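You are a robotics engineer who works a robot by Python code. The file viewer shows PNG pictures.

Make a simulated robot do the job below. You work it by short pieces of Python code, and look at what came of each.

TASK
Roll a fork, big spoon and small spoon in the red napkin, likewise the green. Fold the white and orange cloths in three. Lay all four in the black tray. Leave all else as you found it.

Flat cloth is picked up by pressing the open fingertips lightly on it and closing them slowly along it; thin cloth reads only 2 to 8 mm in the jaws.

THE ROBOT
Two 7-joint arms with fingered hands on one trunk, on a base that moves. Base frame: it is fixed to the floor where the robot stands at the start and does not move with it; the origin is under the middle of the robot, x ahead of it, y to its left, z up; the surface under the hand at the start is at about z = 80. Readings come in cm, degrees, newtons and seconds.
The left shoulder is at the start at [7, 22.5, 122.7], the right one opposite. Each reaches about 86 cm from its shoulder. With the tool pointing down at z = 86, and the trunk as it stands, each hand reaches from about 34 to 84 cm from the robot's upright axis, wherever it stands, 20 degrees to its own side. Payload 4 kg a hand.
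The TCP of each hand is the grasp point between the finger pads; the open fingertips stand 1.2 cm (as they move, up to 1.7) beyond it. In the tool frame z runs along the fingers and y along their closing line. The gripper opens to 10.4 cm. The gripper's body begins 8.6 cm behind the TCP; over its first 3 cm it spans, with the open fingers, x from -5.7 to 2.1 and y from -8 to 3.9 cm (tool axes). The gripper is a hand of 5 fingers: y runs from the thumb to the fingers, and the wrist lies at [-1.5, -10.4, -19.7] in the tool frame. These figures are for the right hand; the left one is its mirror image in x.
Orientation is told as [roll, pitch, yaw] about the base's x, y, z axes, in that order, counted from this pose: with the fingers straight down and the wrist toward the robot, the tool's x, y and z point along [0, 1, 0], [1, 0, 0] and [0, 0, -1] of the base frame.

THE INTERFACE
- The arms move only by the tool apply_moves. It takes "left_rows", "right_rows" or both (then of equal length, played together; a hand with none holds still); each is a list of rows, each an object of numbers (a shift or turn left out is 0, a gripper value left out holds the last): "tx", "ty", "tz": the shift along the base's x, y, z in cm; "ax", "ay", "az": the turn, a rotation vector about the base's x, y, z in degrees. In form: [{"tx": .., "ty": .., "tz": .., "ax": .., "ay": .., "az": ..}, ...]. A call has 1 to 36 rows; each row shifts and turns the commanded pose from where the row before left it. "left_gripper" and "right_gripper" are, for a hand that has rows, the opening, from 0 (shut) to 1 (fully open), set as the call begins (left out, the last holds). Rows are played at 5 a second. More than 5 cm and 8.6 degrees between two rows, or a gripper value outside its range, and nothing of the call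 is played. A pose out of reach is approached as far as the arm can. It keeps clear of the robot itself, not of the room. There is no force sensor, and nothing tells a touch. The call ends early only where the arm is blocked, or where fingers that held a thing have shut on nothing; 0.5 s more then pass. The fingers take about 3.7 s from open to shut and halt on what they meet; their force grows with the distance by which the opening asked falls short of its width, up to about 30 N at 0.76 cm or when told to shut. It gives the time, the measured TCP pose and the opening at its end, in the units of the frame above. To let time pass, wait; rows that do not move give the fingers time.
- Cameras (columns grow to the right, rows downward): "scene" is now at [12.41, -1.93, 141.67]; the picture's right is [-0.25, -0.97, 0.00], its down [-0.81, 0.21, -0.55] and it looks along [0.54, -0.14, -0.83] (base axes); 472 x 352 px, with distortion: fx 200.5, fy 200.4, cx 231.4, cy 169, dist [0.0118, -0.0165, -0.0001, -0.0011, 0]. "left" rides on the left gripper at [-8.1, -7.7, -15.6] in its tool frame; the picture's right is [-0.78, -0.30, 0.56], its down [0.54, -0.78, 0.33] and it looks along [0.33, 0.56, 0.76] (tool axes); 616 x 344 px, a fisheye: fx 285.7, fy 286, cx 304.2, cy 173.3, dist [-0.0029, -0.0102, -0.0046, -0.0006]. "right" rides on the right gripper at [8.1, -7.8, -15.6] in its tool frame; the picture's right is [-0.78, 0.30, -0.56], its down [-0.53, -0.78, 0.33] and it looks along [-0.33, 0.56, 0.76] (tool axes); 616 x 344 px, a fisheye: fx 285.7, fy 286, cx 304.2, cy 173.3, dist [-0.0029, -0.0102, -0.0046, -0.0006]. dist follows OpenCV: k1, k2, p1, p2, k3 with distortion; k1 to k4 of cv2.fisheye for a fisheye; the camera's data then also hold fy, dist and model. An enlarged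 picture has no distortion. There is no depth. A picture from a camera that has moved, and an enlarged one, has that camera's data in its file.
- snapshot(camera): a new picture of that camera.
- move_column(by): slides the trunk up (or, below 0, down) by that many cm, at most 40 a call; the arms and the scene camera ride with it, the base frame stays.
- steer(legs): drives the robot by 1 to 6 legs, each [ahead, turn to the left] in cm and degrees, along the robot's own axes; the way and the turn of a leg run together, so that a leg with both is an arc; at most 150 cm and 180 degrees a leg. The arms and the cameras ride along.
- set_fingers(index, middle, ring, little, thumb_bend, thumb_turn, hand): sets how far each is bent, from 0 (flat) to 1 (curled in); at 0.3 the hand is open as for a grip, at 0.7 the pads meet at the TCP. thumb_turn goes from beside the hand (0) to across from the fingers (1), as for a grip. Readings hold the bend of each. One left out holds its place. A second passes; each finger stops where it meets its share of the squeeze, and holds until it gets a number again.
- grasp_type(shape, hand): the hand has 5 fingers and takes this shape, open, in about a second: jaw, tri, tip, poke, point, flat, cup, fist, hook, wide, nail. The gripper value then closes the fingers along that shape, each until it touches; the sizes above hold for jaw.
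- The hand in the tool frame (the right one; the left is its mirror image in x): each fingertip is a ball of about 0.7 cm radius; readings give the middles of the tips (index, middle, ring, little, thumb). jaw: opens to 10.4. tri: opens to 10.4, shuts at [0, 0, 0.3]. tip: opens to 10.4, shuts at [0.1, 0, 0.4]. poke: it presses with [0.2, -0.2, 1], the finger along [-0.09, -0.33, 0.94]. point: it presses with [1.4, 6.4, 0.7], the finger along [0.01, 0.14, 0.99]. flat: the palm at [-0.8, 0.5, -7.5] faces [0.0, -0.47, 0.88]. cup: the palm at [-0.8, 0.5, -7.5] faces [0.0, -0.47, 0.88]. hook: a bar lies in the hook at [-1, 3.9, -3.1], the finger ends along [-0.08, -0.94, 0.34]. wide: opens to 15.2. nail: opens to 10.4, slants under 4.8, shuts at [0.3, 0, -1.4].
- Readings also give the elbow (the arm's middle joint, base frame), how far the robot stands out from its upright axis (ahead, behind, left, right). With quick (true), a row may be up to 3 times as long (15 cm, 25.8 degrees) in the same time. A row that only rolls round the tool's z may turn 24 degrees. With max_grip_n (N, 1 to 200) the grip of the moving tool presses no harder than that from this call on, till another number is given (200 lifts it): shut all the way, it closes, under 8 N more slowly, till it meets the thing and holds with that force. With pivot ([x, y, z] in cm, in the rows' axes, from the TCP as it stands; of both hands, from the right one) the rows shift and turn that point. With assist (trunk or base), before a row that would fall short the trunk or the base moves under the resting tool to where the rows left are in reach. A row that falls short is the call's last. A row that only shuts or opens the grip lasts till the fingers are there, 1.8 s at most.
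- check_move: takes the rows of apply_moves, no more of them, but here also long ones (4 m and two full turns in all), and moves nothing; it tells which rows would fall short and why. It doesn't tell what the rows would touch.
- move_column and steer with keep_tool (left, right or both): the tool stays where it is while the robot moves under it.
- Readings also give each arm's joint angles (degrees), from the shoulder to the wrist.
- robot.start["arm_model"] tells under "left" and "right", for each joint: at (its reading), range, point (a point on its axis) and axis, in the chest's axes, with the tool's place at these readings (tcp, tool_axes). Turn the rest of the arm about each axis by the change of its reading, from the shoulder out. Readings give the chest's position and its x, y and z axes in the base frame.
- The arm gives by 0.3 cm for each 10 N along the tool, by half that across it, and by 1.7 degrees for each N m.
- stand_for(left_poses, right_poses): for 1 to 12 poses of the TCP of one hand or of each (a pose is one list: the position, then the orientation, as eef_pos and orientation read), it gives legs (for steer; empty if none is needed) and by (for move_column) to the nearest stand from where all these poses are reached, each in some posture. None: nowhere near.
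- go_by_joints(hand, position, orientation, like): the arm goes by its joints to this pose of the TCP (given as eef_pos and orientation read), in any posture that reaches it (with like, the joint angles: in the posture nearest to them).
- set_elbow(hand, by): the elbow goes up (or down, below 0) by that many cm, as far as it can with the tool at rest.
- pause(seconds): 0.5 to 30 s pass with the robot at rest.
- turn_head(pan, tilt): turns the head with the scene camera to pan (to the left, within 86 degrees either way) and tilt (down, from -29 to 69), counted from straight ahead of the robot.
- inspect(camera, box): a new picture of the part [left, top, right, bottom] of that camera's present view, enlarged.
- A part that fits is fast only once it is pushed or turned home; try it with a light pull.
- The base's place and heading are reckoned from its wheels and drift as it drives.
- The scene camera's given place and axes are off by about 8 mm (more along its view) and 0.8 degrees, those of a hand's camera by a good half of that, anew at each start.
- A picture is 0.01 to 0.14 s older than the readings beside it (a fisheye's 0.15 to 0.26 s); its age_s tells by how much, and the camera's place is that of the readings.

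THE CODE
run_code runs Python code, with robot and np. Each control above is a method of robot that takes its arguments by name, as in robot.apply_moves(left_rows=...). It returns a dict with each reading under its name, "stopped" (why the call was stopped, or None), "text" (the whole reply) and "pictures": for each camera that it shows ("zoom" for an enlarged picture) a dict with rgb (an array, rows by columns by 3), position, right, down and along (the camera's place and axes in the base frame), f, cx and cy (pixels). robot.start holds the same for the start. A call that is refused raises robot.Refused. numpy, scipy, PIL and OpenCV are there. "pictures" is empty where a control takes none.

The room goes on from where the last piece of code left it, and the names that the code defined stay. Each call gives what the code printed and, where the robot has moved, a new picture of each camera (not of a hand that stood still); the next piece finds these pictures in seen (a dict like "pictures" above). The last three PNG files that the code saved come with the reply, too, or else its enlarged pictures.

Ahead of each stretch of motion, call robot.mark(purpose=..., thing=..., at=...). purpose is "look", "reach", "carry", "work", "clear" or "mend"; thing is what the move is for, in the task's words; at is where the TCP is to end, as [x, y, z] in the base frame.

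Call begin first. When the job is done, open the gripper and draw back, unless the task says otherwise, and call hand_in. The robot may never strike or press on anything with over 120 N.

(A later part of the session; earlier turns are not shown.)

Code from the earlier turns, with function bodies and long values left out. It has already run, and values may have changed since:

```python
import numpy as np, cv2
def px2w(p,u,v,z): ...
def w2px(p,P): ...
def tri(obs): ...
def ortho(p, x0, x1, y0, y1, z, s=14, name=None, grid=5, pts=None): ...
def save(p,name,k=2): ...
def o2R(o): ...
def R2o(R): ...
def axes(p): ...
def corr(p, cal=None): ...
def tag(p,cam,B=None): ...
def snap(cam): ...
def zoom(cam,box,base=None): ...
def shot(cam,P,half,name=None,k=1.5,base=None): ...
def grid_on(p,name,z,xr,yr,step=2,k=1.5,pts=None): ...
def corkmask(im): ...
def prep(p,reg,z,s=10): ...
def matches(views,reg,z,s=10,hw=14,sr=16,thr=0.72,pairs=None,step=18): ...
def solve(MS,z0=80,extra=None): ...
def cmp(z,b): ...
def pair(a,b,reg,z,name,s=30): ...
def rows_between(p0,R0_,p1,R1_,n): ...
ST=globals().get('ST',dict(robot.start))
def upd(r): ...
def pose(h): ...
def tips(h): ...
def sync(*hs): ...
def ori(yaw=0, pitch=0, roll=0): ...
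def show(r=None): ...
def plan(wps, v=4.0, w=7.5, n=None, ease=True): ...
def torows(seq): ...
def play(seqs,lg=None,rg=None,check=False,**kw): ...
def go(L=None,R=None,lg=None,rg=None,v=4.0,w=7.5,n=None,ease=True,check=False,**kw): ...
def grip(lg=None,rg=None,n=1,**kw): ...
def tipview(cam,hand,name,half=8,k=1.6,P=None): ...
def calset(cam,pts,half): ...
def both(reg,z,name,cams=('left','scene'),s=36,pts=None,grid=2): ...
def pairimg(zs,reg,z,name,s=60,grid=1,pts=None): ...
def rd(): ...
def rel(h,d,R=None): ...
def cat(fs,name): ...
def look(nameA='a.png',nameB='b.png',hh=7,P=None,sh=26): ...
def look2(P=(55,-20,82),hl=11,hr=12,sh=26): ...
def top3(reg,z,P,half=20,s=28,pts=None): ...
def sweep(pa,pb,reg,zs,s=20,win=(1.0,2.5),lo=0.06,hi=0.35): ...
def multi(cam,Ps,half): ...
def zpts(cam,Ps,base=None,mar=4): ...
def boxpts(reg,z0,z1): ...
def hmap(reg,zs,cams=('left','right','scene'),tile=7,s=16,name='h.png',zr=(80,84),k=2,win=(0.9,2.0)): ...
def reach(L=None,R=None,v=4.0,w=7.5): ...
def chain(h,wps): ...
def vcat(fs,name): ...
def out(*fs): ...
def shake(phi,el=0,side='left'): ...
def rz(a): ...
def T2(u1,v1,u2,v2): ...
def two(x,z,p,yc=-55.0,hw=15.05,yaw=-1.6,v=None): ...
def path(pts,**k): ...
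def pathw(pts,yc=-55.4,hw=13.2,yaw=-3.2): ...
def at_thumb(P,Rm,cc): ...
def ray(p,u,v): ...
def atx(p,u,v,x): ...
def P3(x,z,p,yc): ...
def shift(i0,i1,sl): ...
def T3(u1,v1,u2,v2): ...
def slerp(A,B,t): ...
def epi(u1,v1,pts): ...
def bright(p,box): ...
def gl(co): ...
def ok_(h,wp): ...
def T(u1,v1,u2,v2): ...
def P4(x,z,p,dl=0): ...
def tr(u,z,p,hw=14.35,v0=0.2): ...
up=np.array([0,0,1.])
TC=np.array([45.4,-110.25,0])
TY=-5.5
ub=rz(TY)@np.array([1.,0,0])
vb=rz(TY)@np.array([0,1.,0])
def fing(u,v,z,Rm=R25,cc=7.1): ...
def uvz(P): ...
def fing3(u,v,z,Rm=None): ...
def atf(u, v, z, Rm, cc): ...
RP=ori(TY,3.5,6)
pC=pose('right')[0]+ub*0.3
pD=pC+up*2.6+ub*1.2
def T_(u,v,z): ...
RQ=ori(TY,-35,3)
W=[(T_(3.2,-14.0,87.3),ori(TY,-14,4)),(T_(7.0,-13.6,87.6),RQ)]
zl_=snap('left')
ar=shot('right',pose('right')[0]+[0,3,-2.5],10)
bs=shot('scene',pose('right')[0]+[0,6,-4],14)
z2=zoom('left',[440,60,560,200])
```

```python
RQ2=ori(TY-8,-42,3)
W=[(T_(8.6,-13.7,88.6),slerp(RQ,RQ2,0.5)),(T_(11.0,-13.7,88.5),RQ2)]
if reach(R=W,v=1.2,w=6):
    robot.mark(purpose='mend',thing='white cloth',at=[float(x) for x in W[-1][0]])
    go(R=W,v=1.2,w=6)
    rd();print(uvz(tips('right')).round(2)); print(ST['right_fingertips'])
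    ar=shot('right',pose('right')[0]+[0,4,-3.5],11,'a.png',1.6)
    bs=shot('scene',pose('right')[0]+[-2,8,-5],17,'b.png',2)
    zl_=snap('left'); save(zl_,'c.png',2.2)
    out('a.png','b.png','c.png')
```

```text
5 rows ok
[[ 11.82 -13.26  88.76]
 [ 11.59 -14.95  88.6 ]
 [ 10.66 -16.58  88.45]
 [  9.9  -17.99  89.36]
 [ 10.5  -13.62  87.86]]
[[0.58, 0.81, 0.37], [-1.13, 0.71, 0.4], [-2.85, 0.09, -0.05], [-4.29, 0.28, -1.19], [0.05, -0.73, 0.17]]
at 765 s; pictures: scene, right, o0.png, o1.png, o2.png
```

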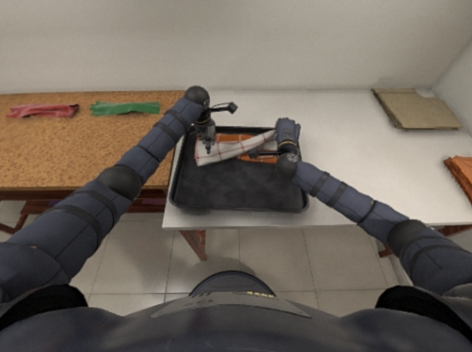

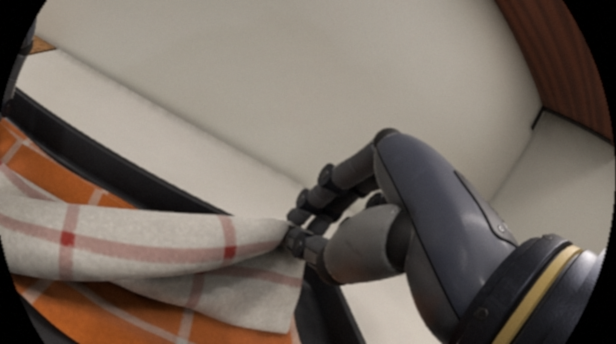

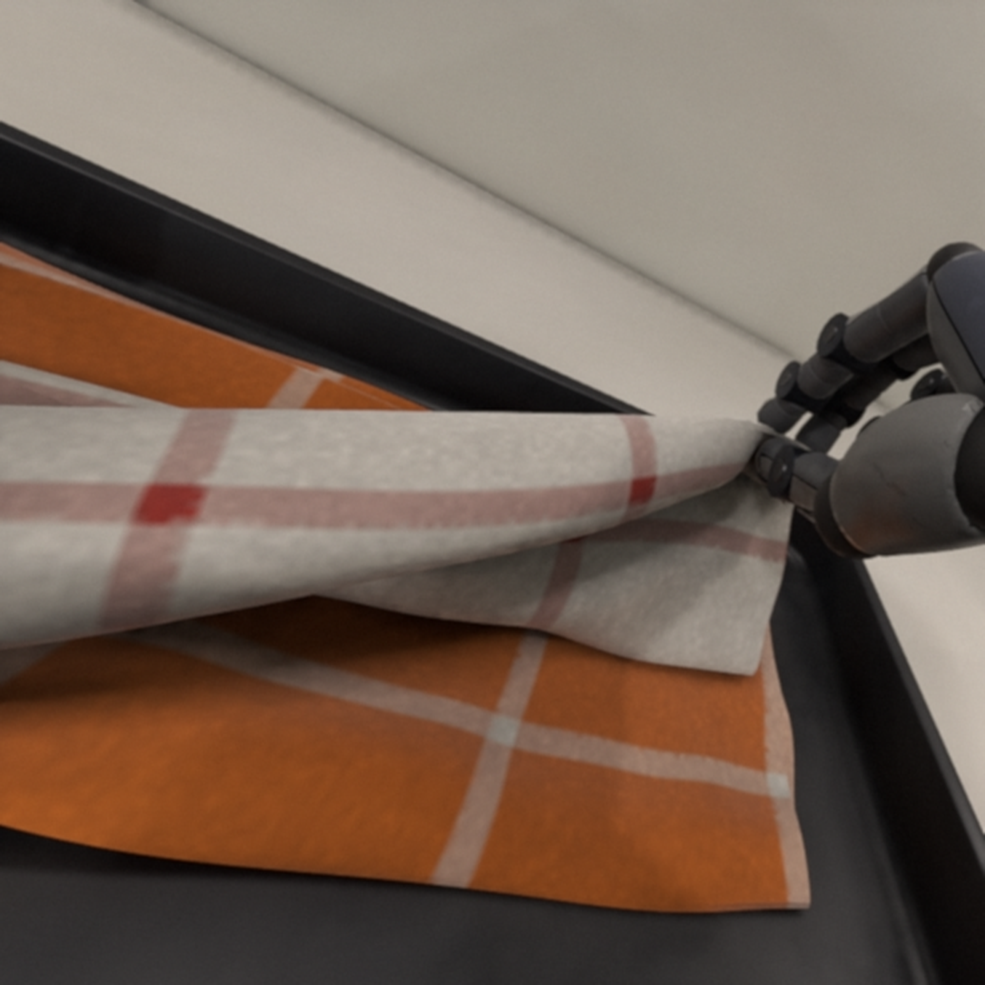

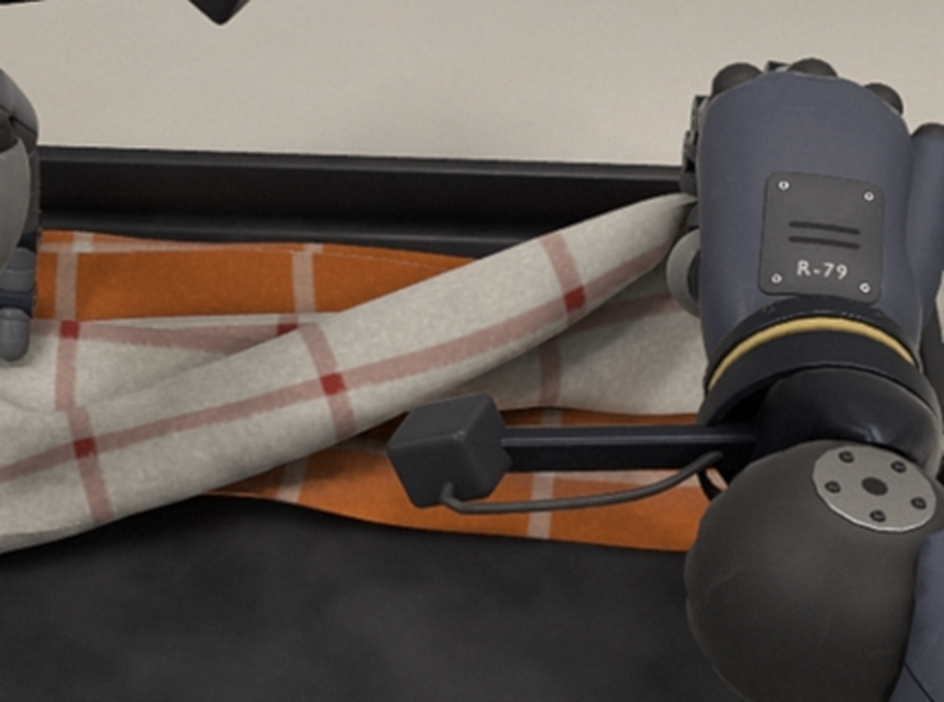

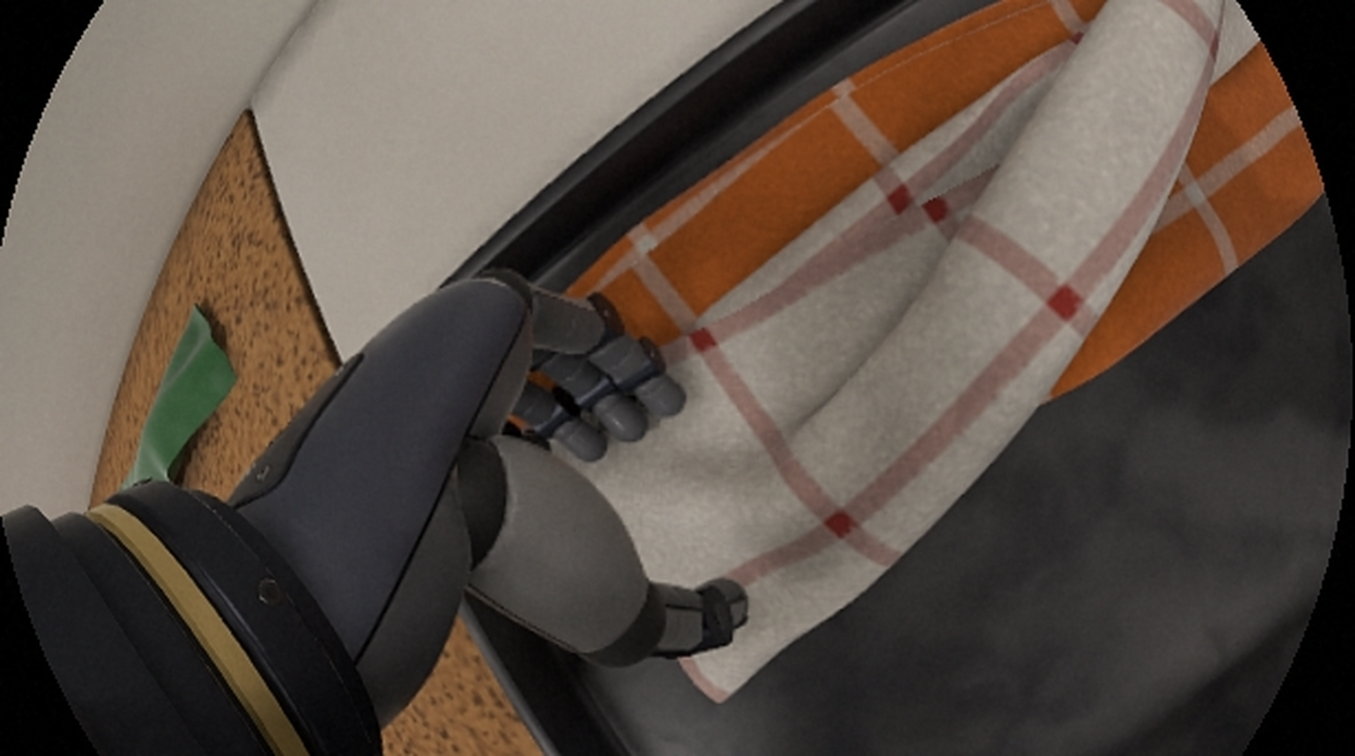

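```python
for nm,(r_,s_) in {'c1':((643,489),(574,297)),'c1mid':((172,502),(333,384)),'crest8':((636,415),(552,234)),'J':((535,628),(550,408))}.items():
    r=tri([(ar,r_[0]/1.6,r_[1]/1.6),(bs,s_[0]/2,s_[1]/2)]);print(nm,r[1], uvz(r[0]).round(2))
zl=snap('left')
for nm,q in {'edge mid':(935,209),'inner mid':(898,200),'edge left':(703,339),'inner r':(1078,38)}.items():
    print(nm,uvz(px2w(zl,q[0]/2.2,q[1]/2.2,81.4)).round(2))
z2=zoom('left',[400,0,520,120]); save(z2,'b.png',1.6)
out('b.png')
```

```text
c1 [0.01 0.01] [ 7.98 -9.02 86.75]
c1mid [0.02 0.02] [ 5.06 -0.92 85.3 ]
crest8 [0.04 0.04] [10.12 -8.29 87.53]
J [0.05 0.05] [ 8.38 -9.   80.4 ]
edge mid [9.74e+00 1.00e-02 8.14e+01]
inner mid [10.66  0.82 81.4 ]
edge left [10.63  8.77 81.4 ]
inner r [11.71 -8.34 81.4 ]
at 765 s; pictures: b.png, o0.png
```

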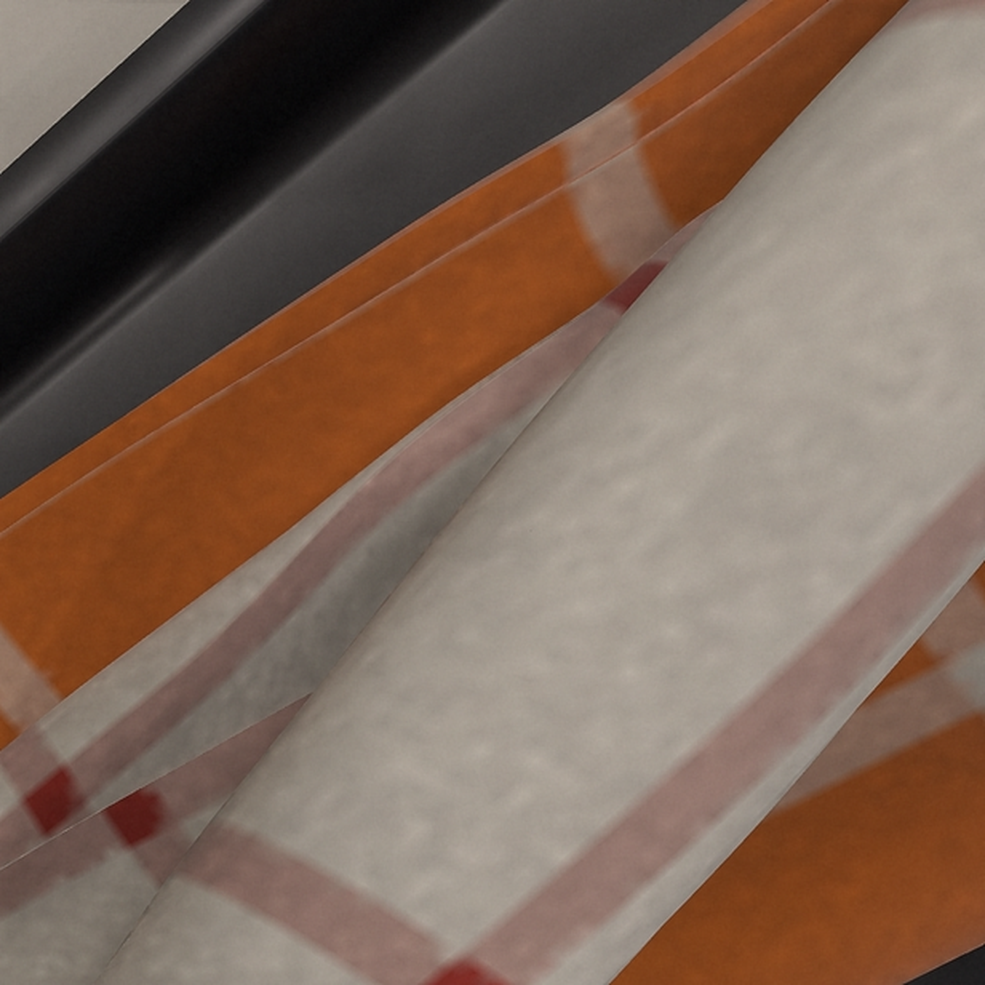

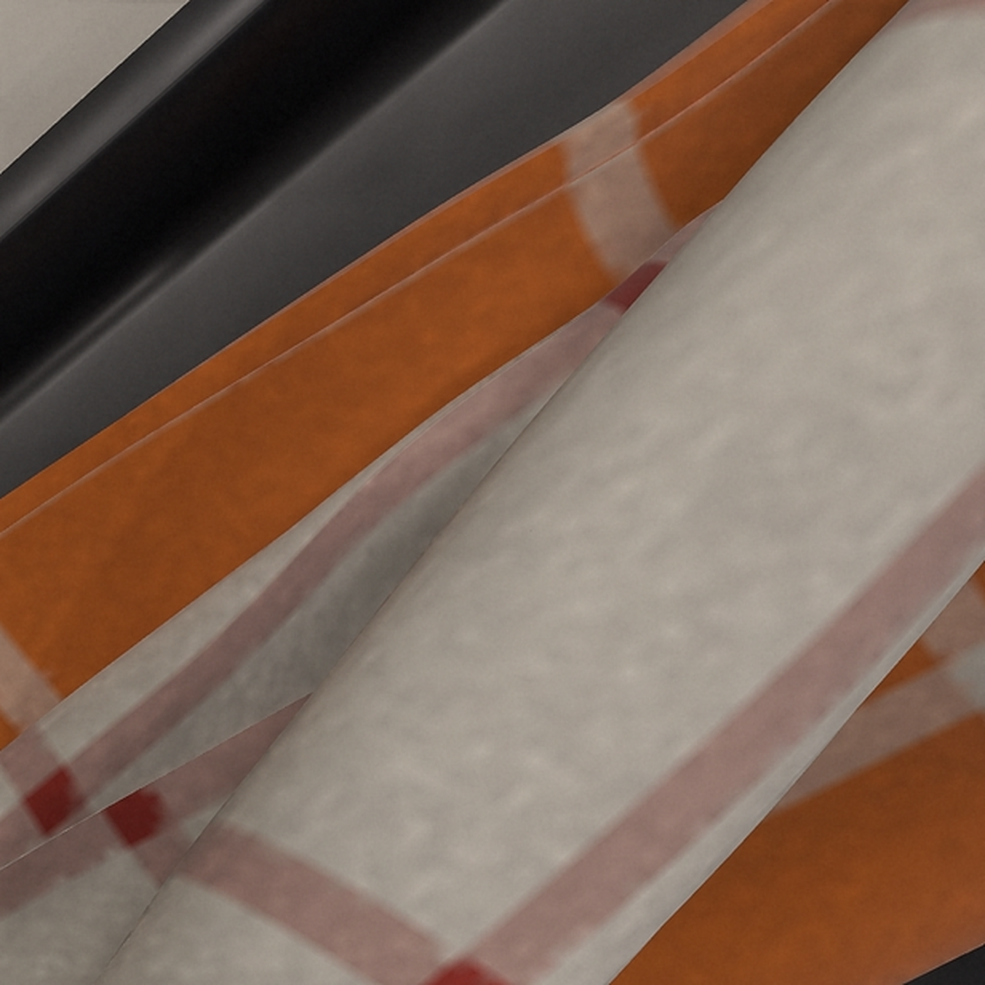

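```python
W=[(T_(11.5,-13.8,86.7),RQ2),(T_(9.4,-13.9,85.4),ori(TY-6,-40,3)),(T_(7.4,-14.0,84.0),ori(TY-3,-35,3)),(T_(6.2,-14.1,82.9),ori(TY-1,-30,3))]
if reach(R=W,v=1.0,w=6):
    robot.mark(purpose='mend',thing='white cloth',at=[float(x) for x in W[-1][0]])
    go(R=W,v=1.0,w=6)
    rd();print(uvz(tips('right')).round(2)); print(ST['right_fingertips'])
    ar=shot('right',pose('right')[0]+[0,4,-1],10,'a.png',1.6)
    bs=shot('scene',pose('right')[0]+[0,10,-1],18,'b.png',2)
    zl_=snap('left'); save(zl_,'c.png',2.2)
    out('a.png','b.png','c.png')
```

```text
10 rows ok
[[  7.   -13.57  83.01]
 [  6.94 -15.27  82.86]
 [  6.18 -17.    82.85]
 [  5.78 -18.49  83.86]
 [  5.57 -14.08  82.39]]
[[0.58, 0.81, 0.37], [-1.13, 0.71, 0.4], [-2.85, 0.09, -0.05], [-4.29, 0.28, -1.19], [0.05, -0.73, 0.17]]
at 768 s; pictures: scene, right, o0.png, o1.png, o2.png
```

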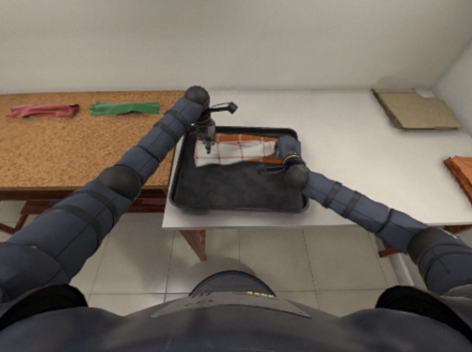

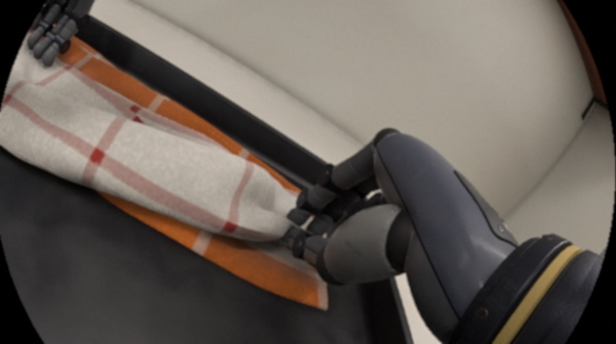

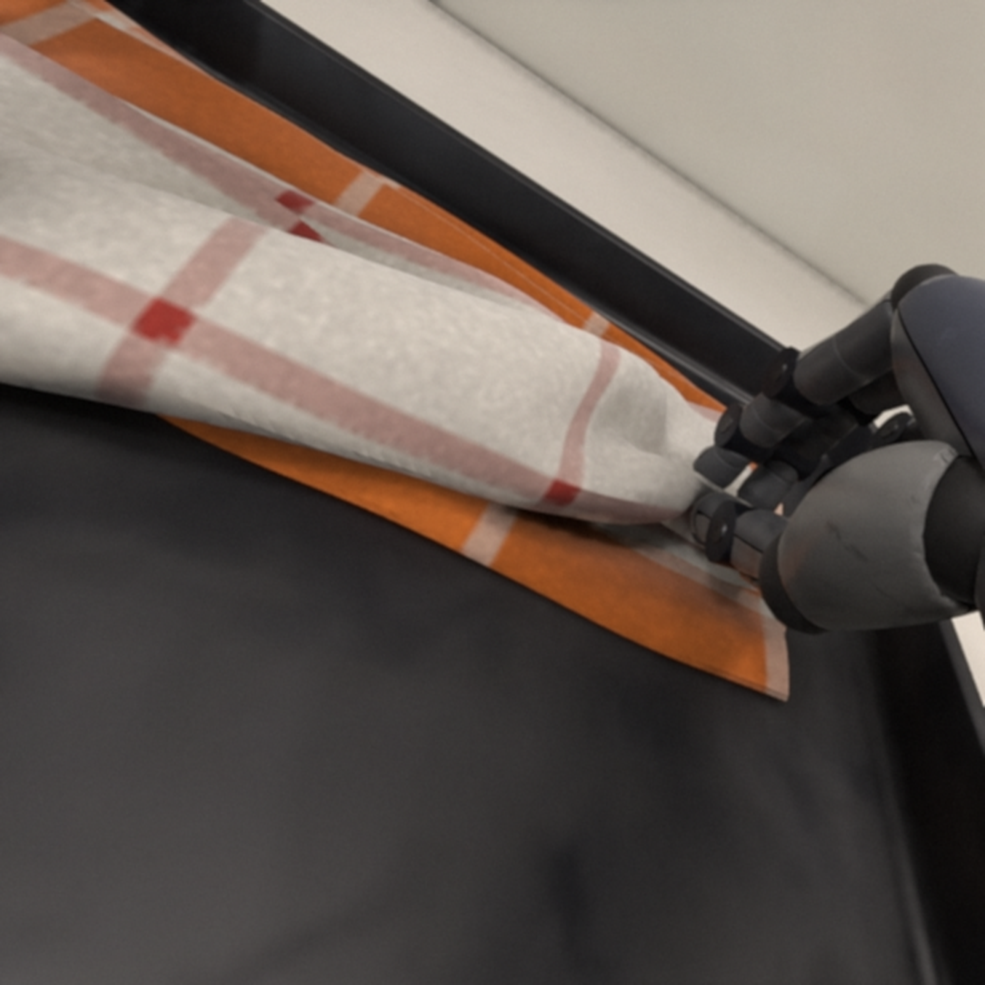

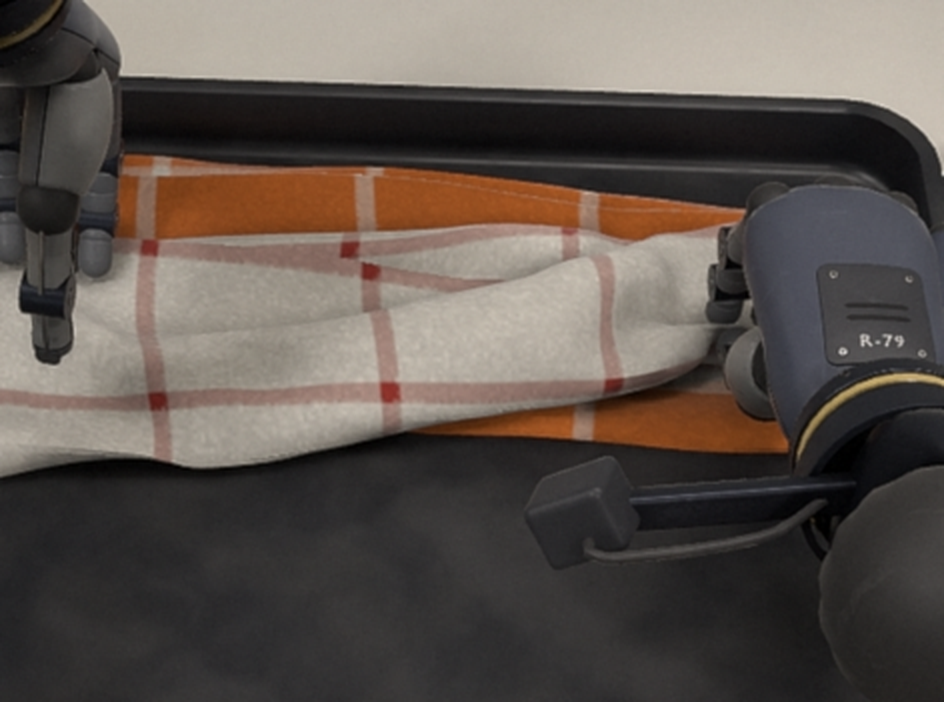

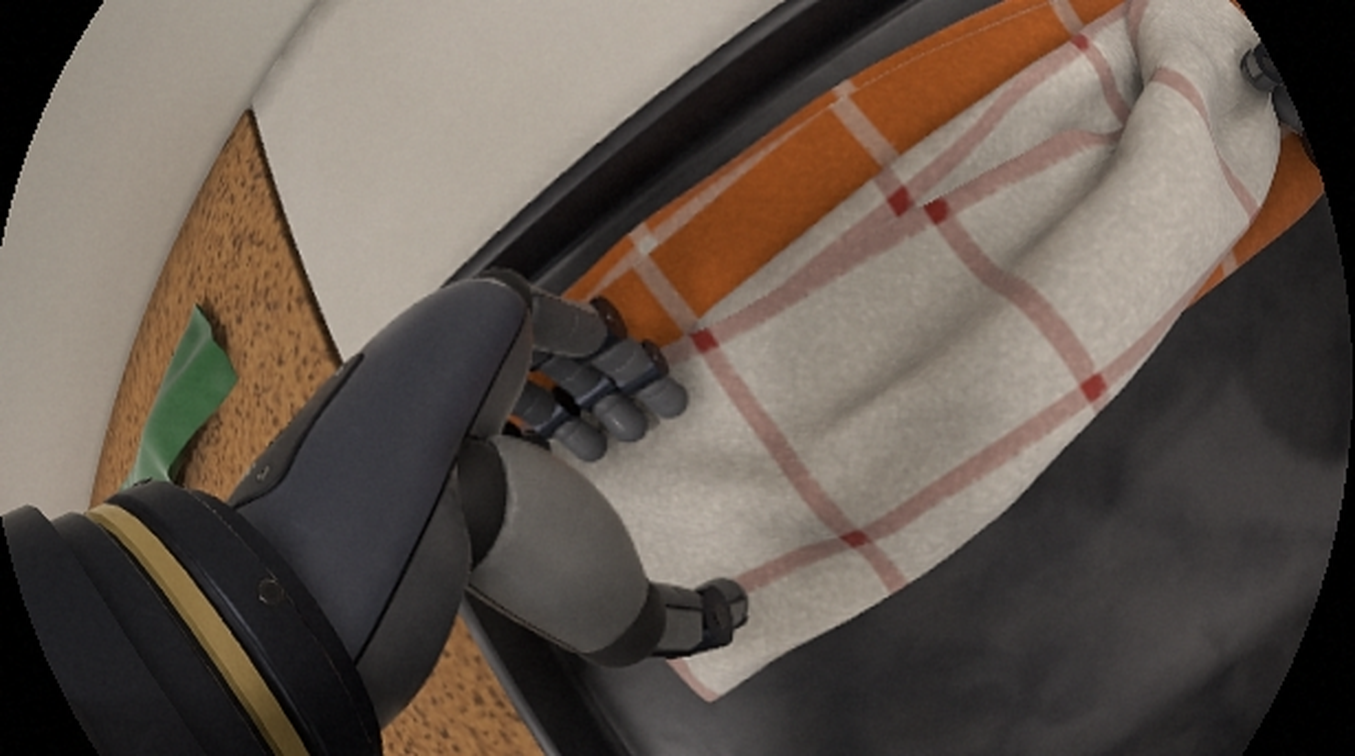

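```python
RU=ori(TY-4,28,3)
W=[(T_(8.6,-13.9,86.2),ori(TY-3,-12,3)),(T_(11.0,-13.8,87.8),ori(TY-4,12,3)),(T_(11.6,-13.8,87.2),RU)]
if reach(R=W,v=1.2,w=7):
    robot.mark(purpose='mend',thing='white cloth',at=[float(x) for x in T_(6.2,-14.1,83)])
    go(R=W,v=1.2,w=7)
    rd();print(uvz(tips('right')).round(2)); print(ST['right_fingertips'])
    ar=shot('right',pose('right')[0]+[-1,4,-3],10,'a.png',1.6)
    bs=shot('scene',pose('right')[0]+[-3,10,-4],18,'b.png',2)
    zl_=snap('left'); save(zl_,'c.png',2.2)
    out('a.png','b.png','c.png')
```

```text
11 rows ok
[[ 11.98 -13.31  86.58]
 [ 11.84 -14.98  86.46]
 [ 11.35 -16.69  87.07]
 [ 11.91 -18.24  87.91]
 [ 10.79 -13.74  87.4 ]]
[[0.55, 0.67, 0.37], [-1.13, 0.71, 0.4], [-2.85, 0.09, -0.05], [-4.29, 0.28, -1.19], [0.05, -0.73, 0.17]]
at 771 s; pictures: scene, right, o0.png, o1.png, o2.png
```

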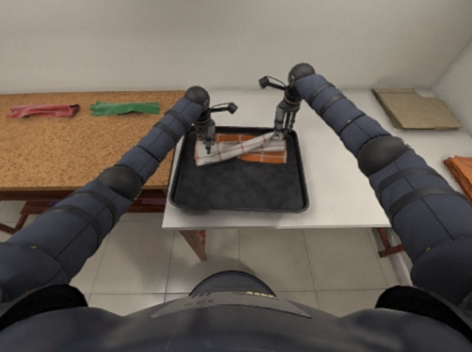

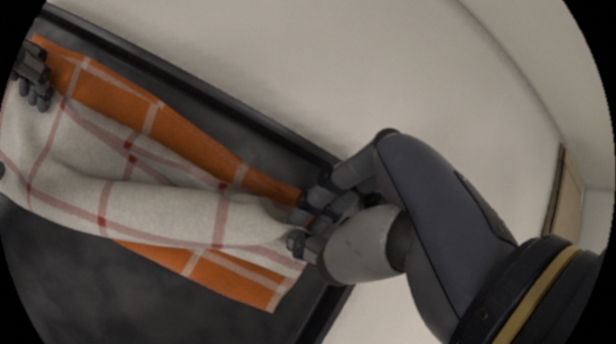

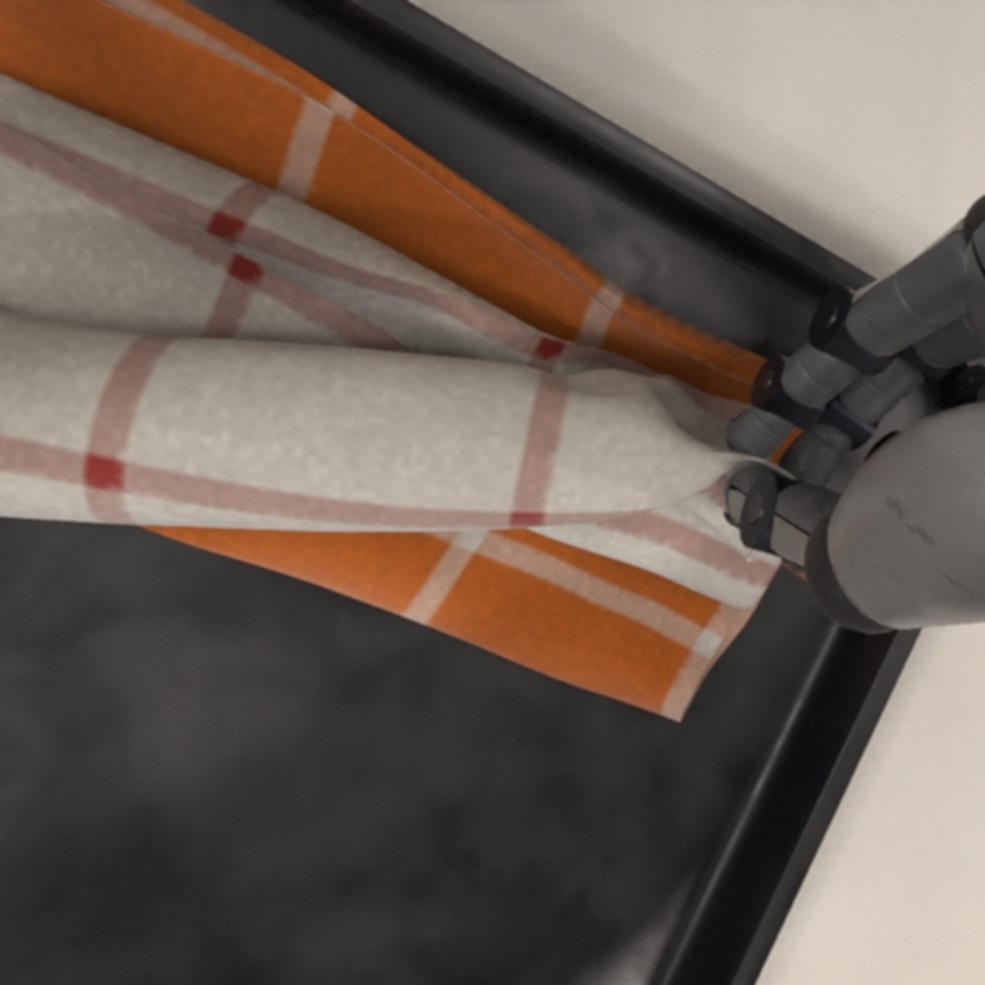

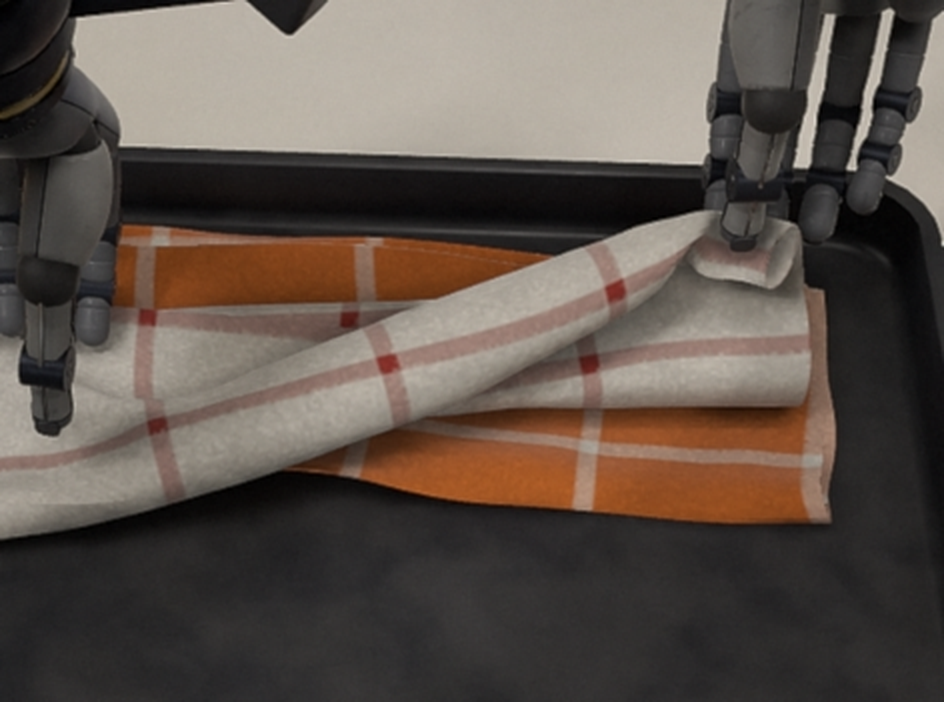

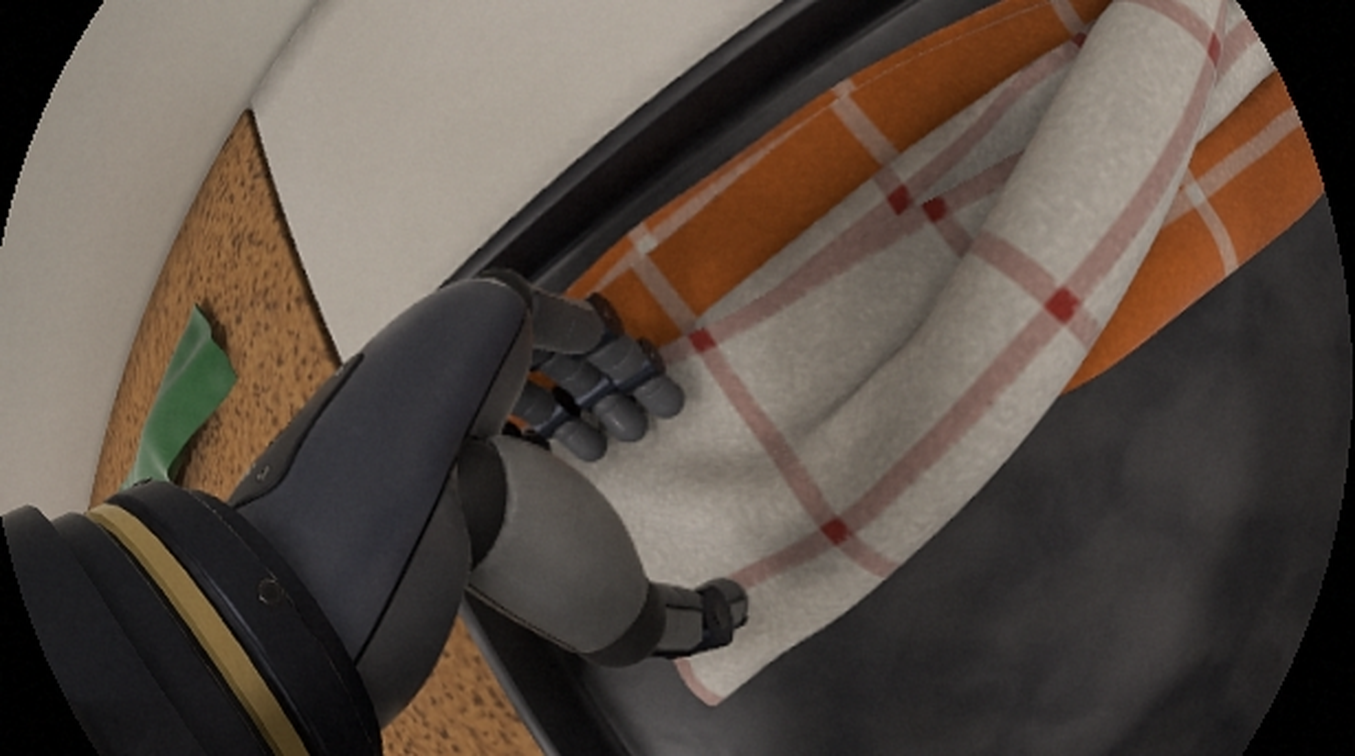

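```python
RV=ori(TY-2,34,3)
W=[(T_(10.9,-13.9,85.3),RV),(T_(9.4,-14.0,83.9),RV)]
if reach(R=W,v=0.9,w=6):
    go(R=W,v=0.9,w=6)
    rd();print(uvz(tips('right')).round(2)); print(ST['right_fingertips'])
    ar=shot('right',pose('right')[0]+[-1,4,-1],10,'a.png',1.6)
    bs=shot('scene',pose('right')[0]+[-3,8,-1],15,'b.png',2)
    zl_=snap('left'); save(zl_,'c.png',2.2)
    out('a.png','b.png','c.png')
```

```text
6 rows ok
[[  9.7  -13.43  83.22]
 [  9.61 -15.11  83.1 ]
 [  9.24 -16.84  83.75]
 [  9.95 -18.36  84.52]
 [  8.62 -13.91  84.15]]
[[0.55, 0.67, 0.37], [-1.13, 0.71, 0.4], [-2.85, 0.09, -0.05], [-4.29, 0.28, -1.19], [0.05, -0.73, 0.17]]
at 772 s; pictures: scene, right, o0.png, o1.png, o2.png
```

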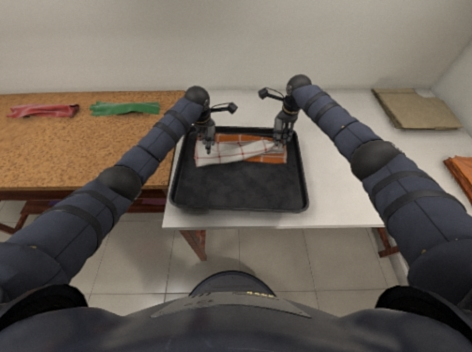

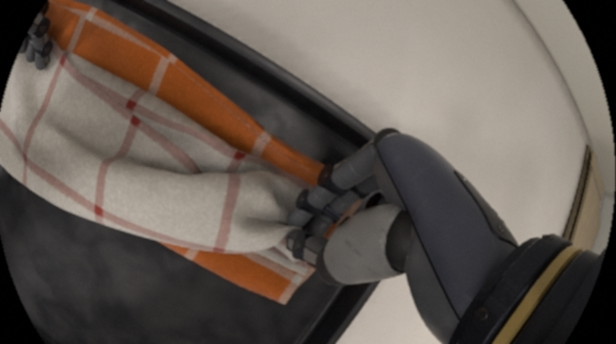

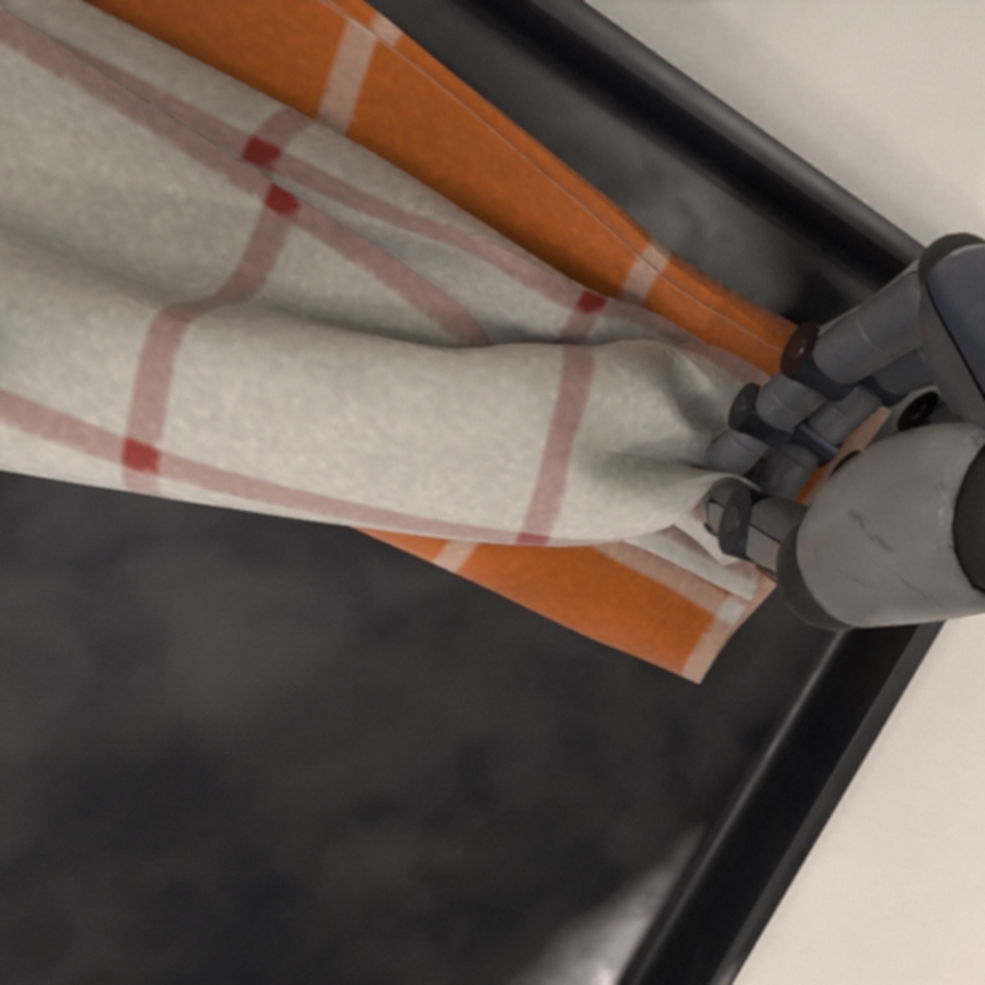

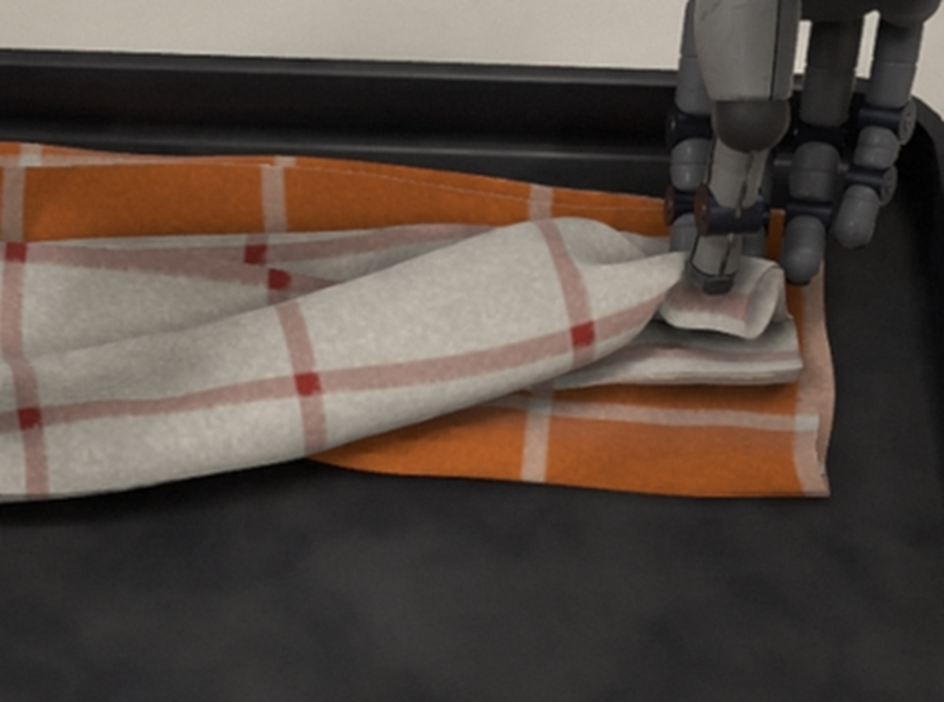

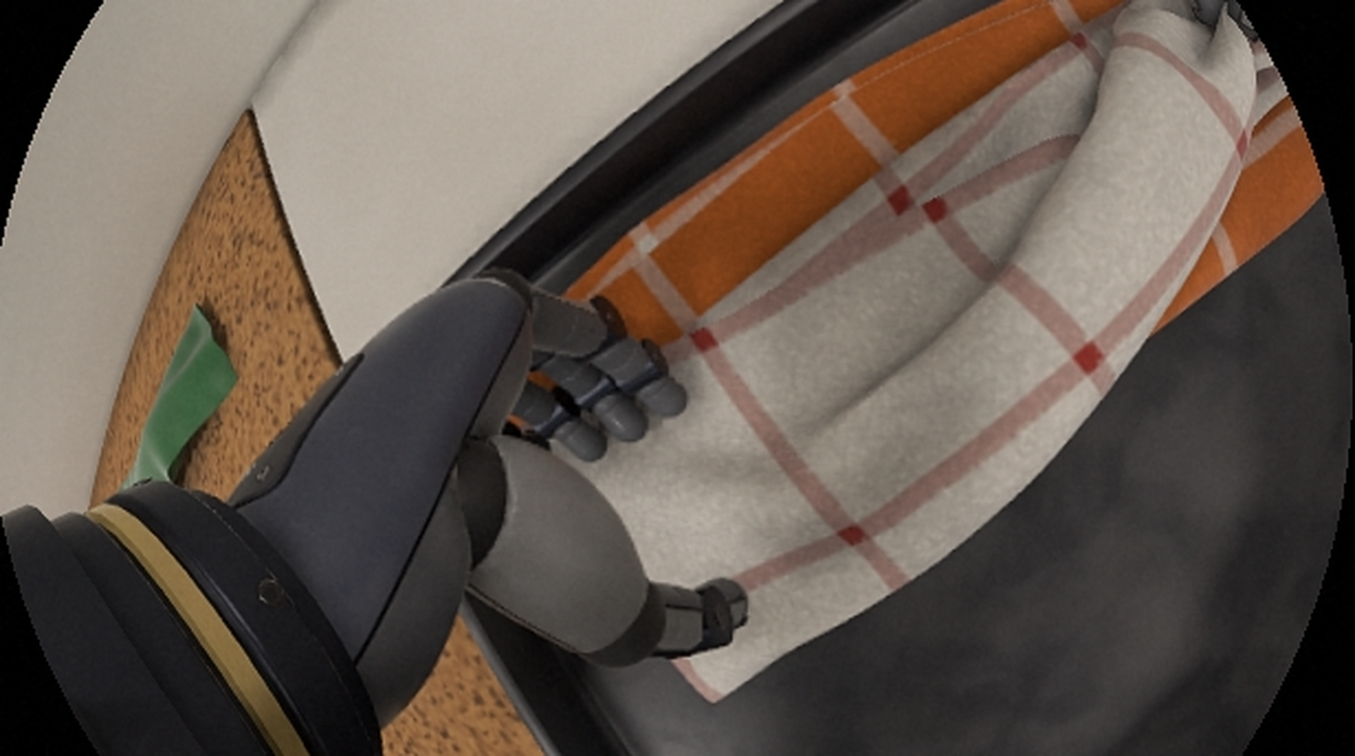

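```python
RV2=ori(TY,30,3)
W=[(T_(7.6,-14.1,83.6),RV),(T_(5.8,-14.2,83.3),RV2)]
if reach(R=W,v=0.9,w=6):
    go(R=W,v=0.9,w=6)
    rd();print(uvz(tips('right')).round(2)); print(ST['right_fingertips'])
    ar=shot('right',pose('right')[0]+[0,4,-1],10,'a.png',1.6)
    bs=shot('scene',pose('right')[0]+[0,8,-1],15,'b.png',2)
    zl_=snap('left'); save(zl_,'c.png',2.2)
    out('a.png','b.png','c.png')
```

```text
6 rows ok
[[  6.13 -13.7   82.64]
 [  6.1  -15.37  82.52]
 [  5.74 -17.12  83.13]
 [  6.43 -18.62  83.96]
 [  5.   -14.21  83.49]]
[[0.55, 0.67, 0.37], [-1.13, 0.71, 0.4], [-2.85, 0.09, -0.05], [-4.29, 0.28, -1.19], [0.05, -0.73, 0.17]]
at 774 s; pictures: scene, right, o0.png, o1.png, o2.png
```

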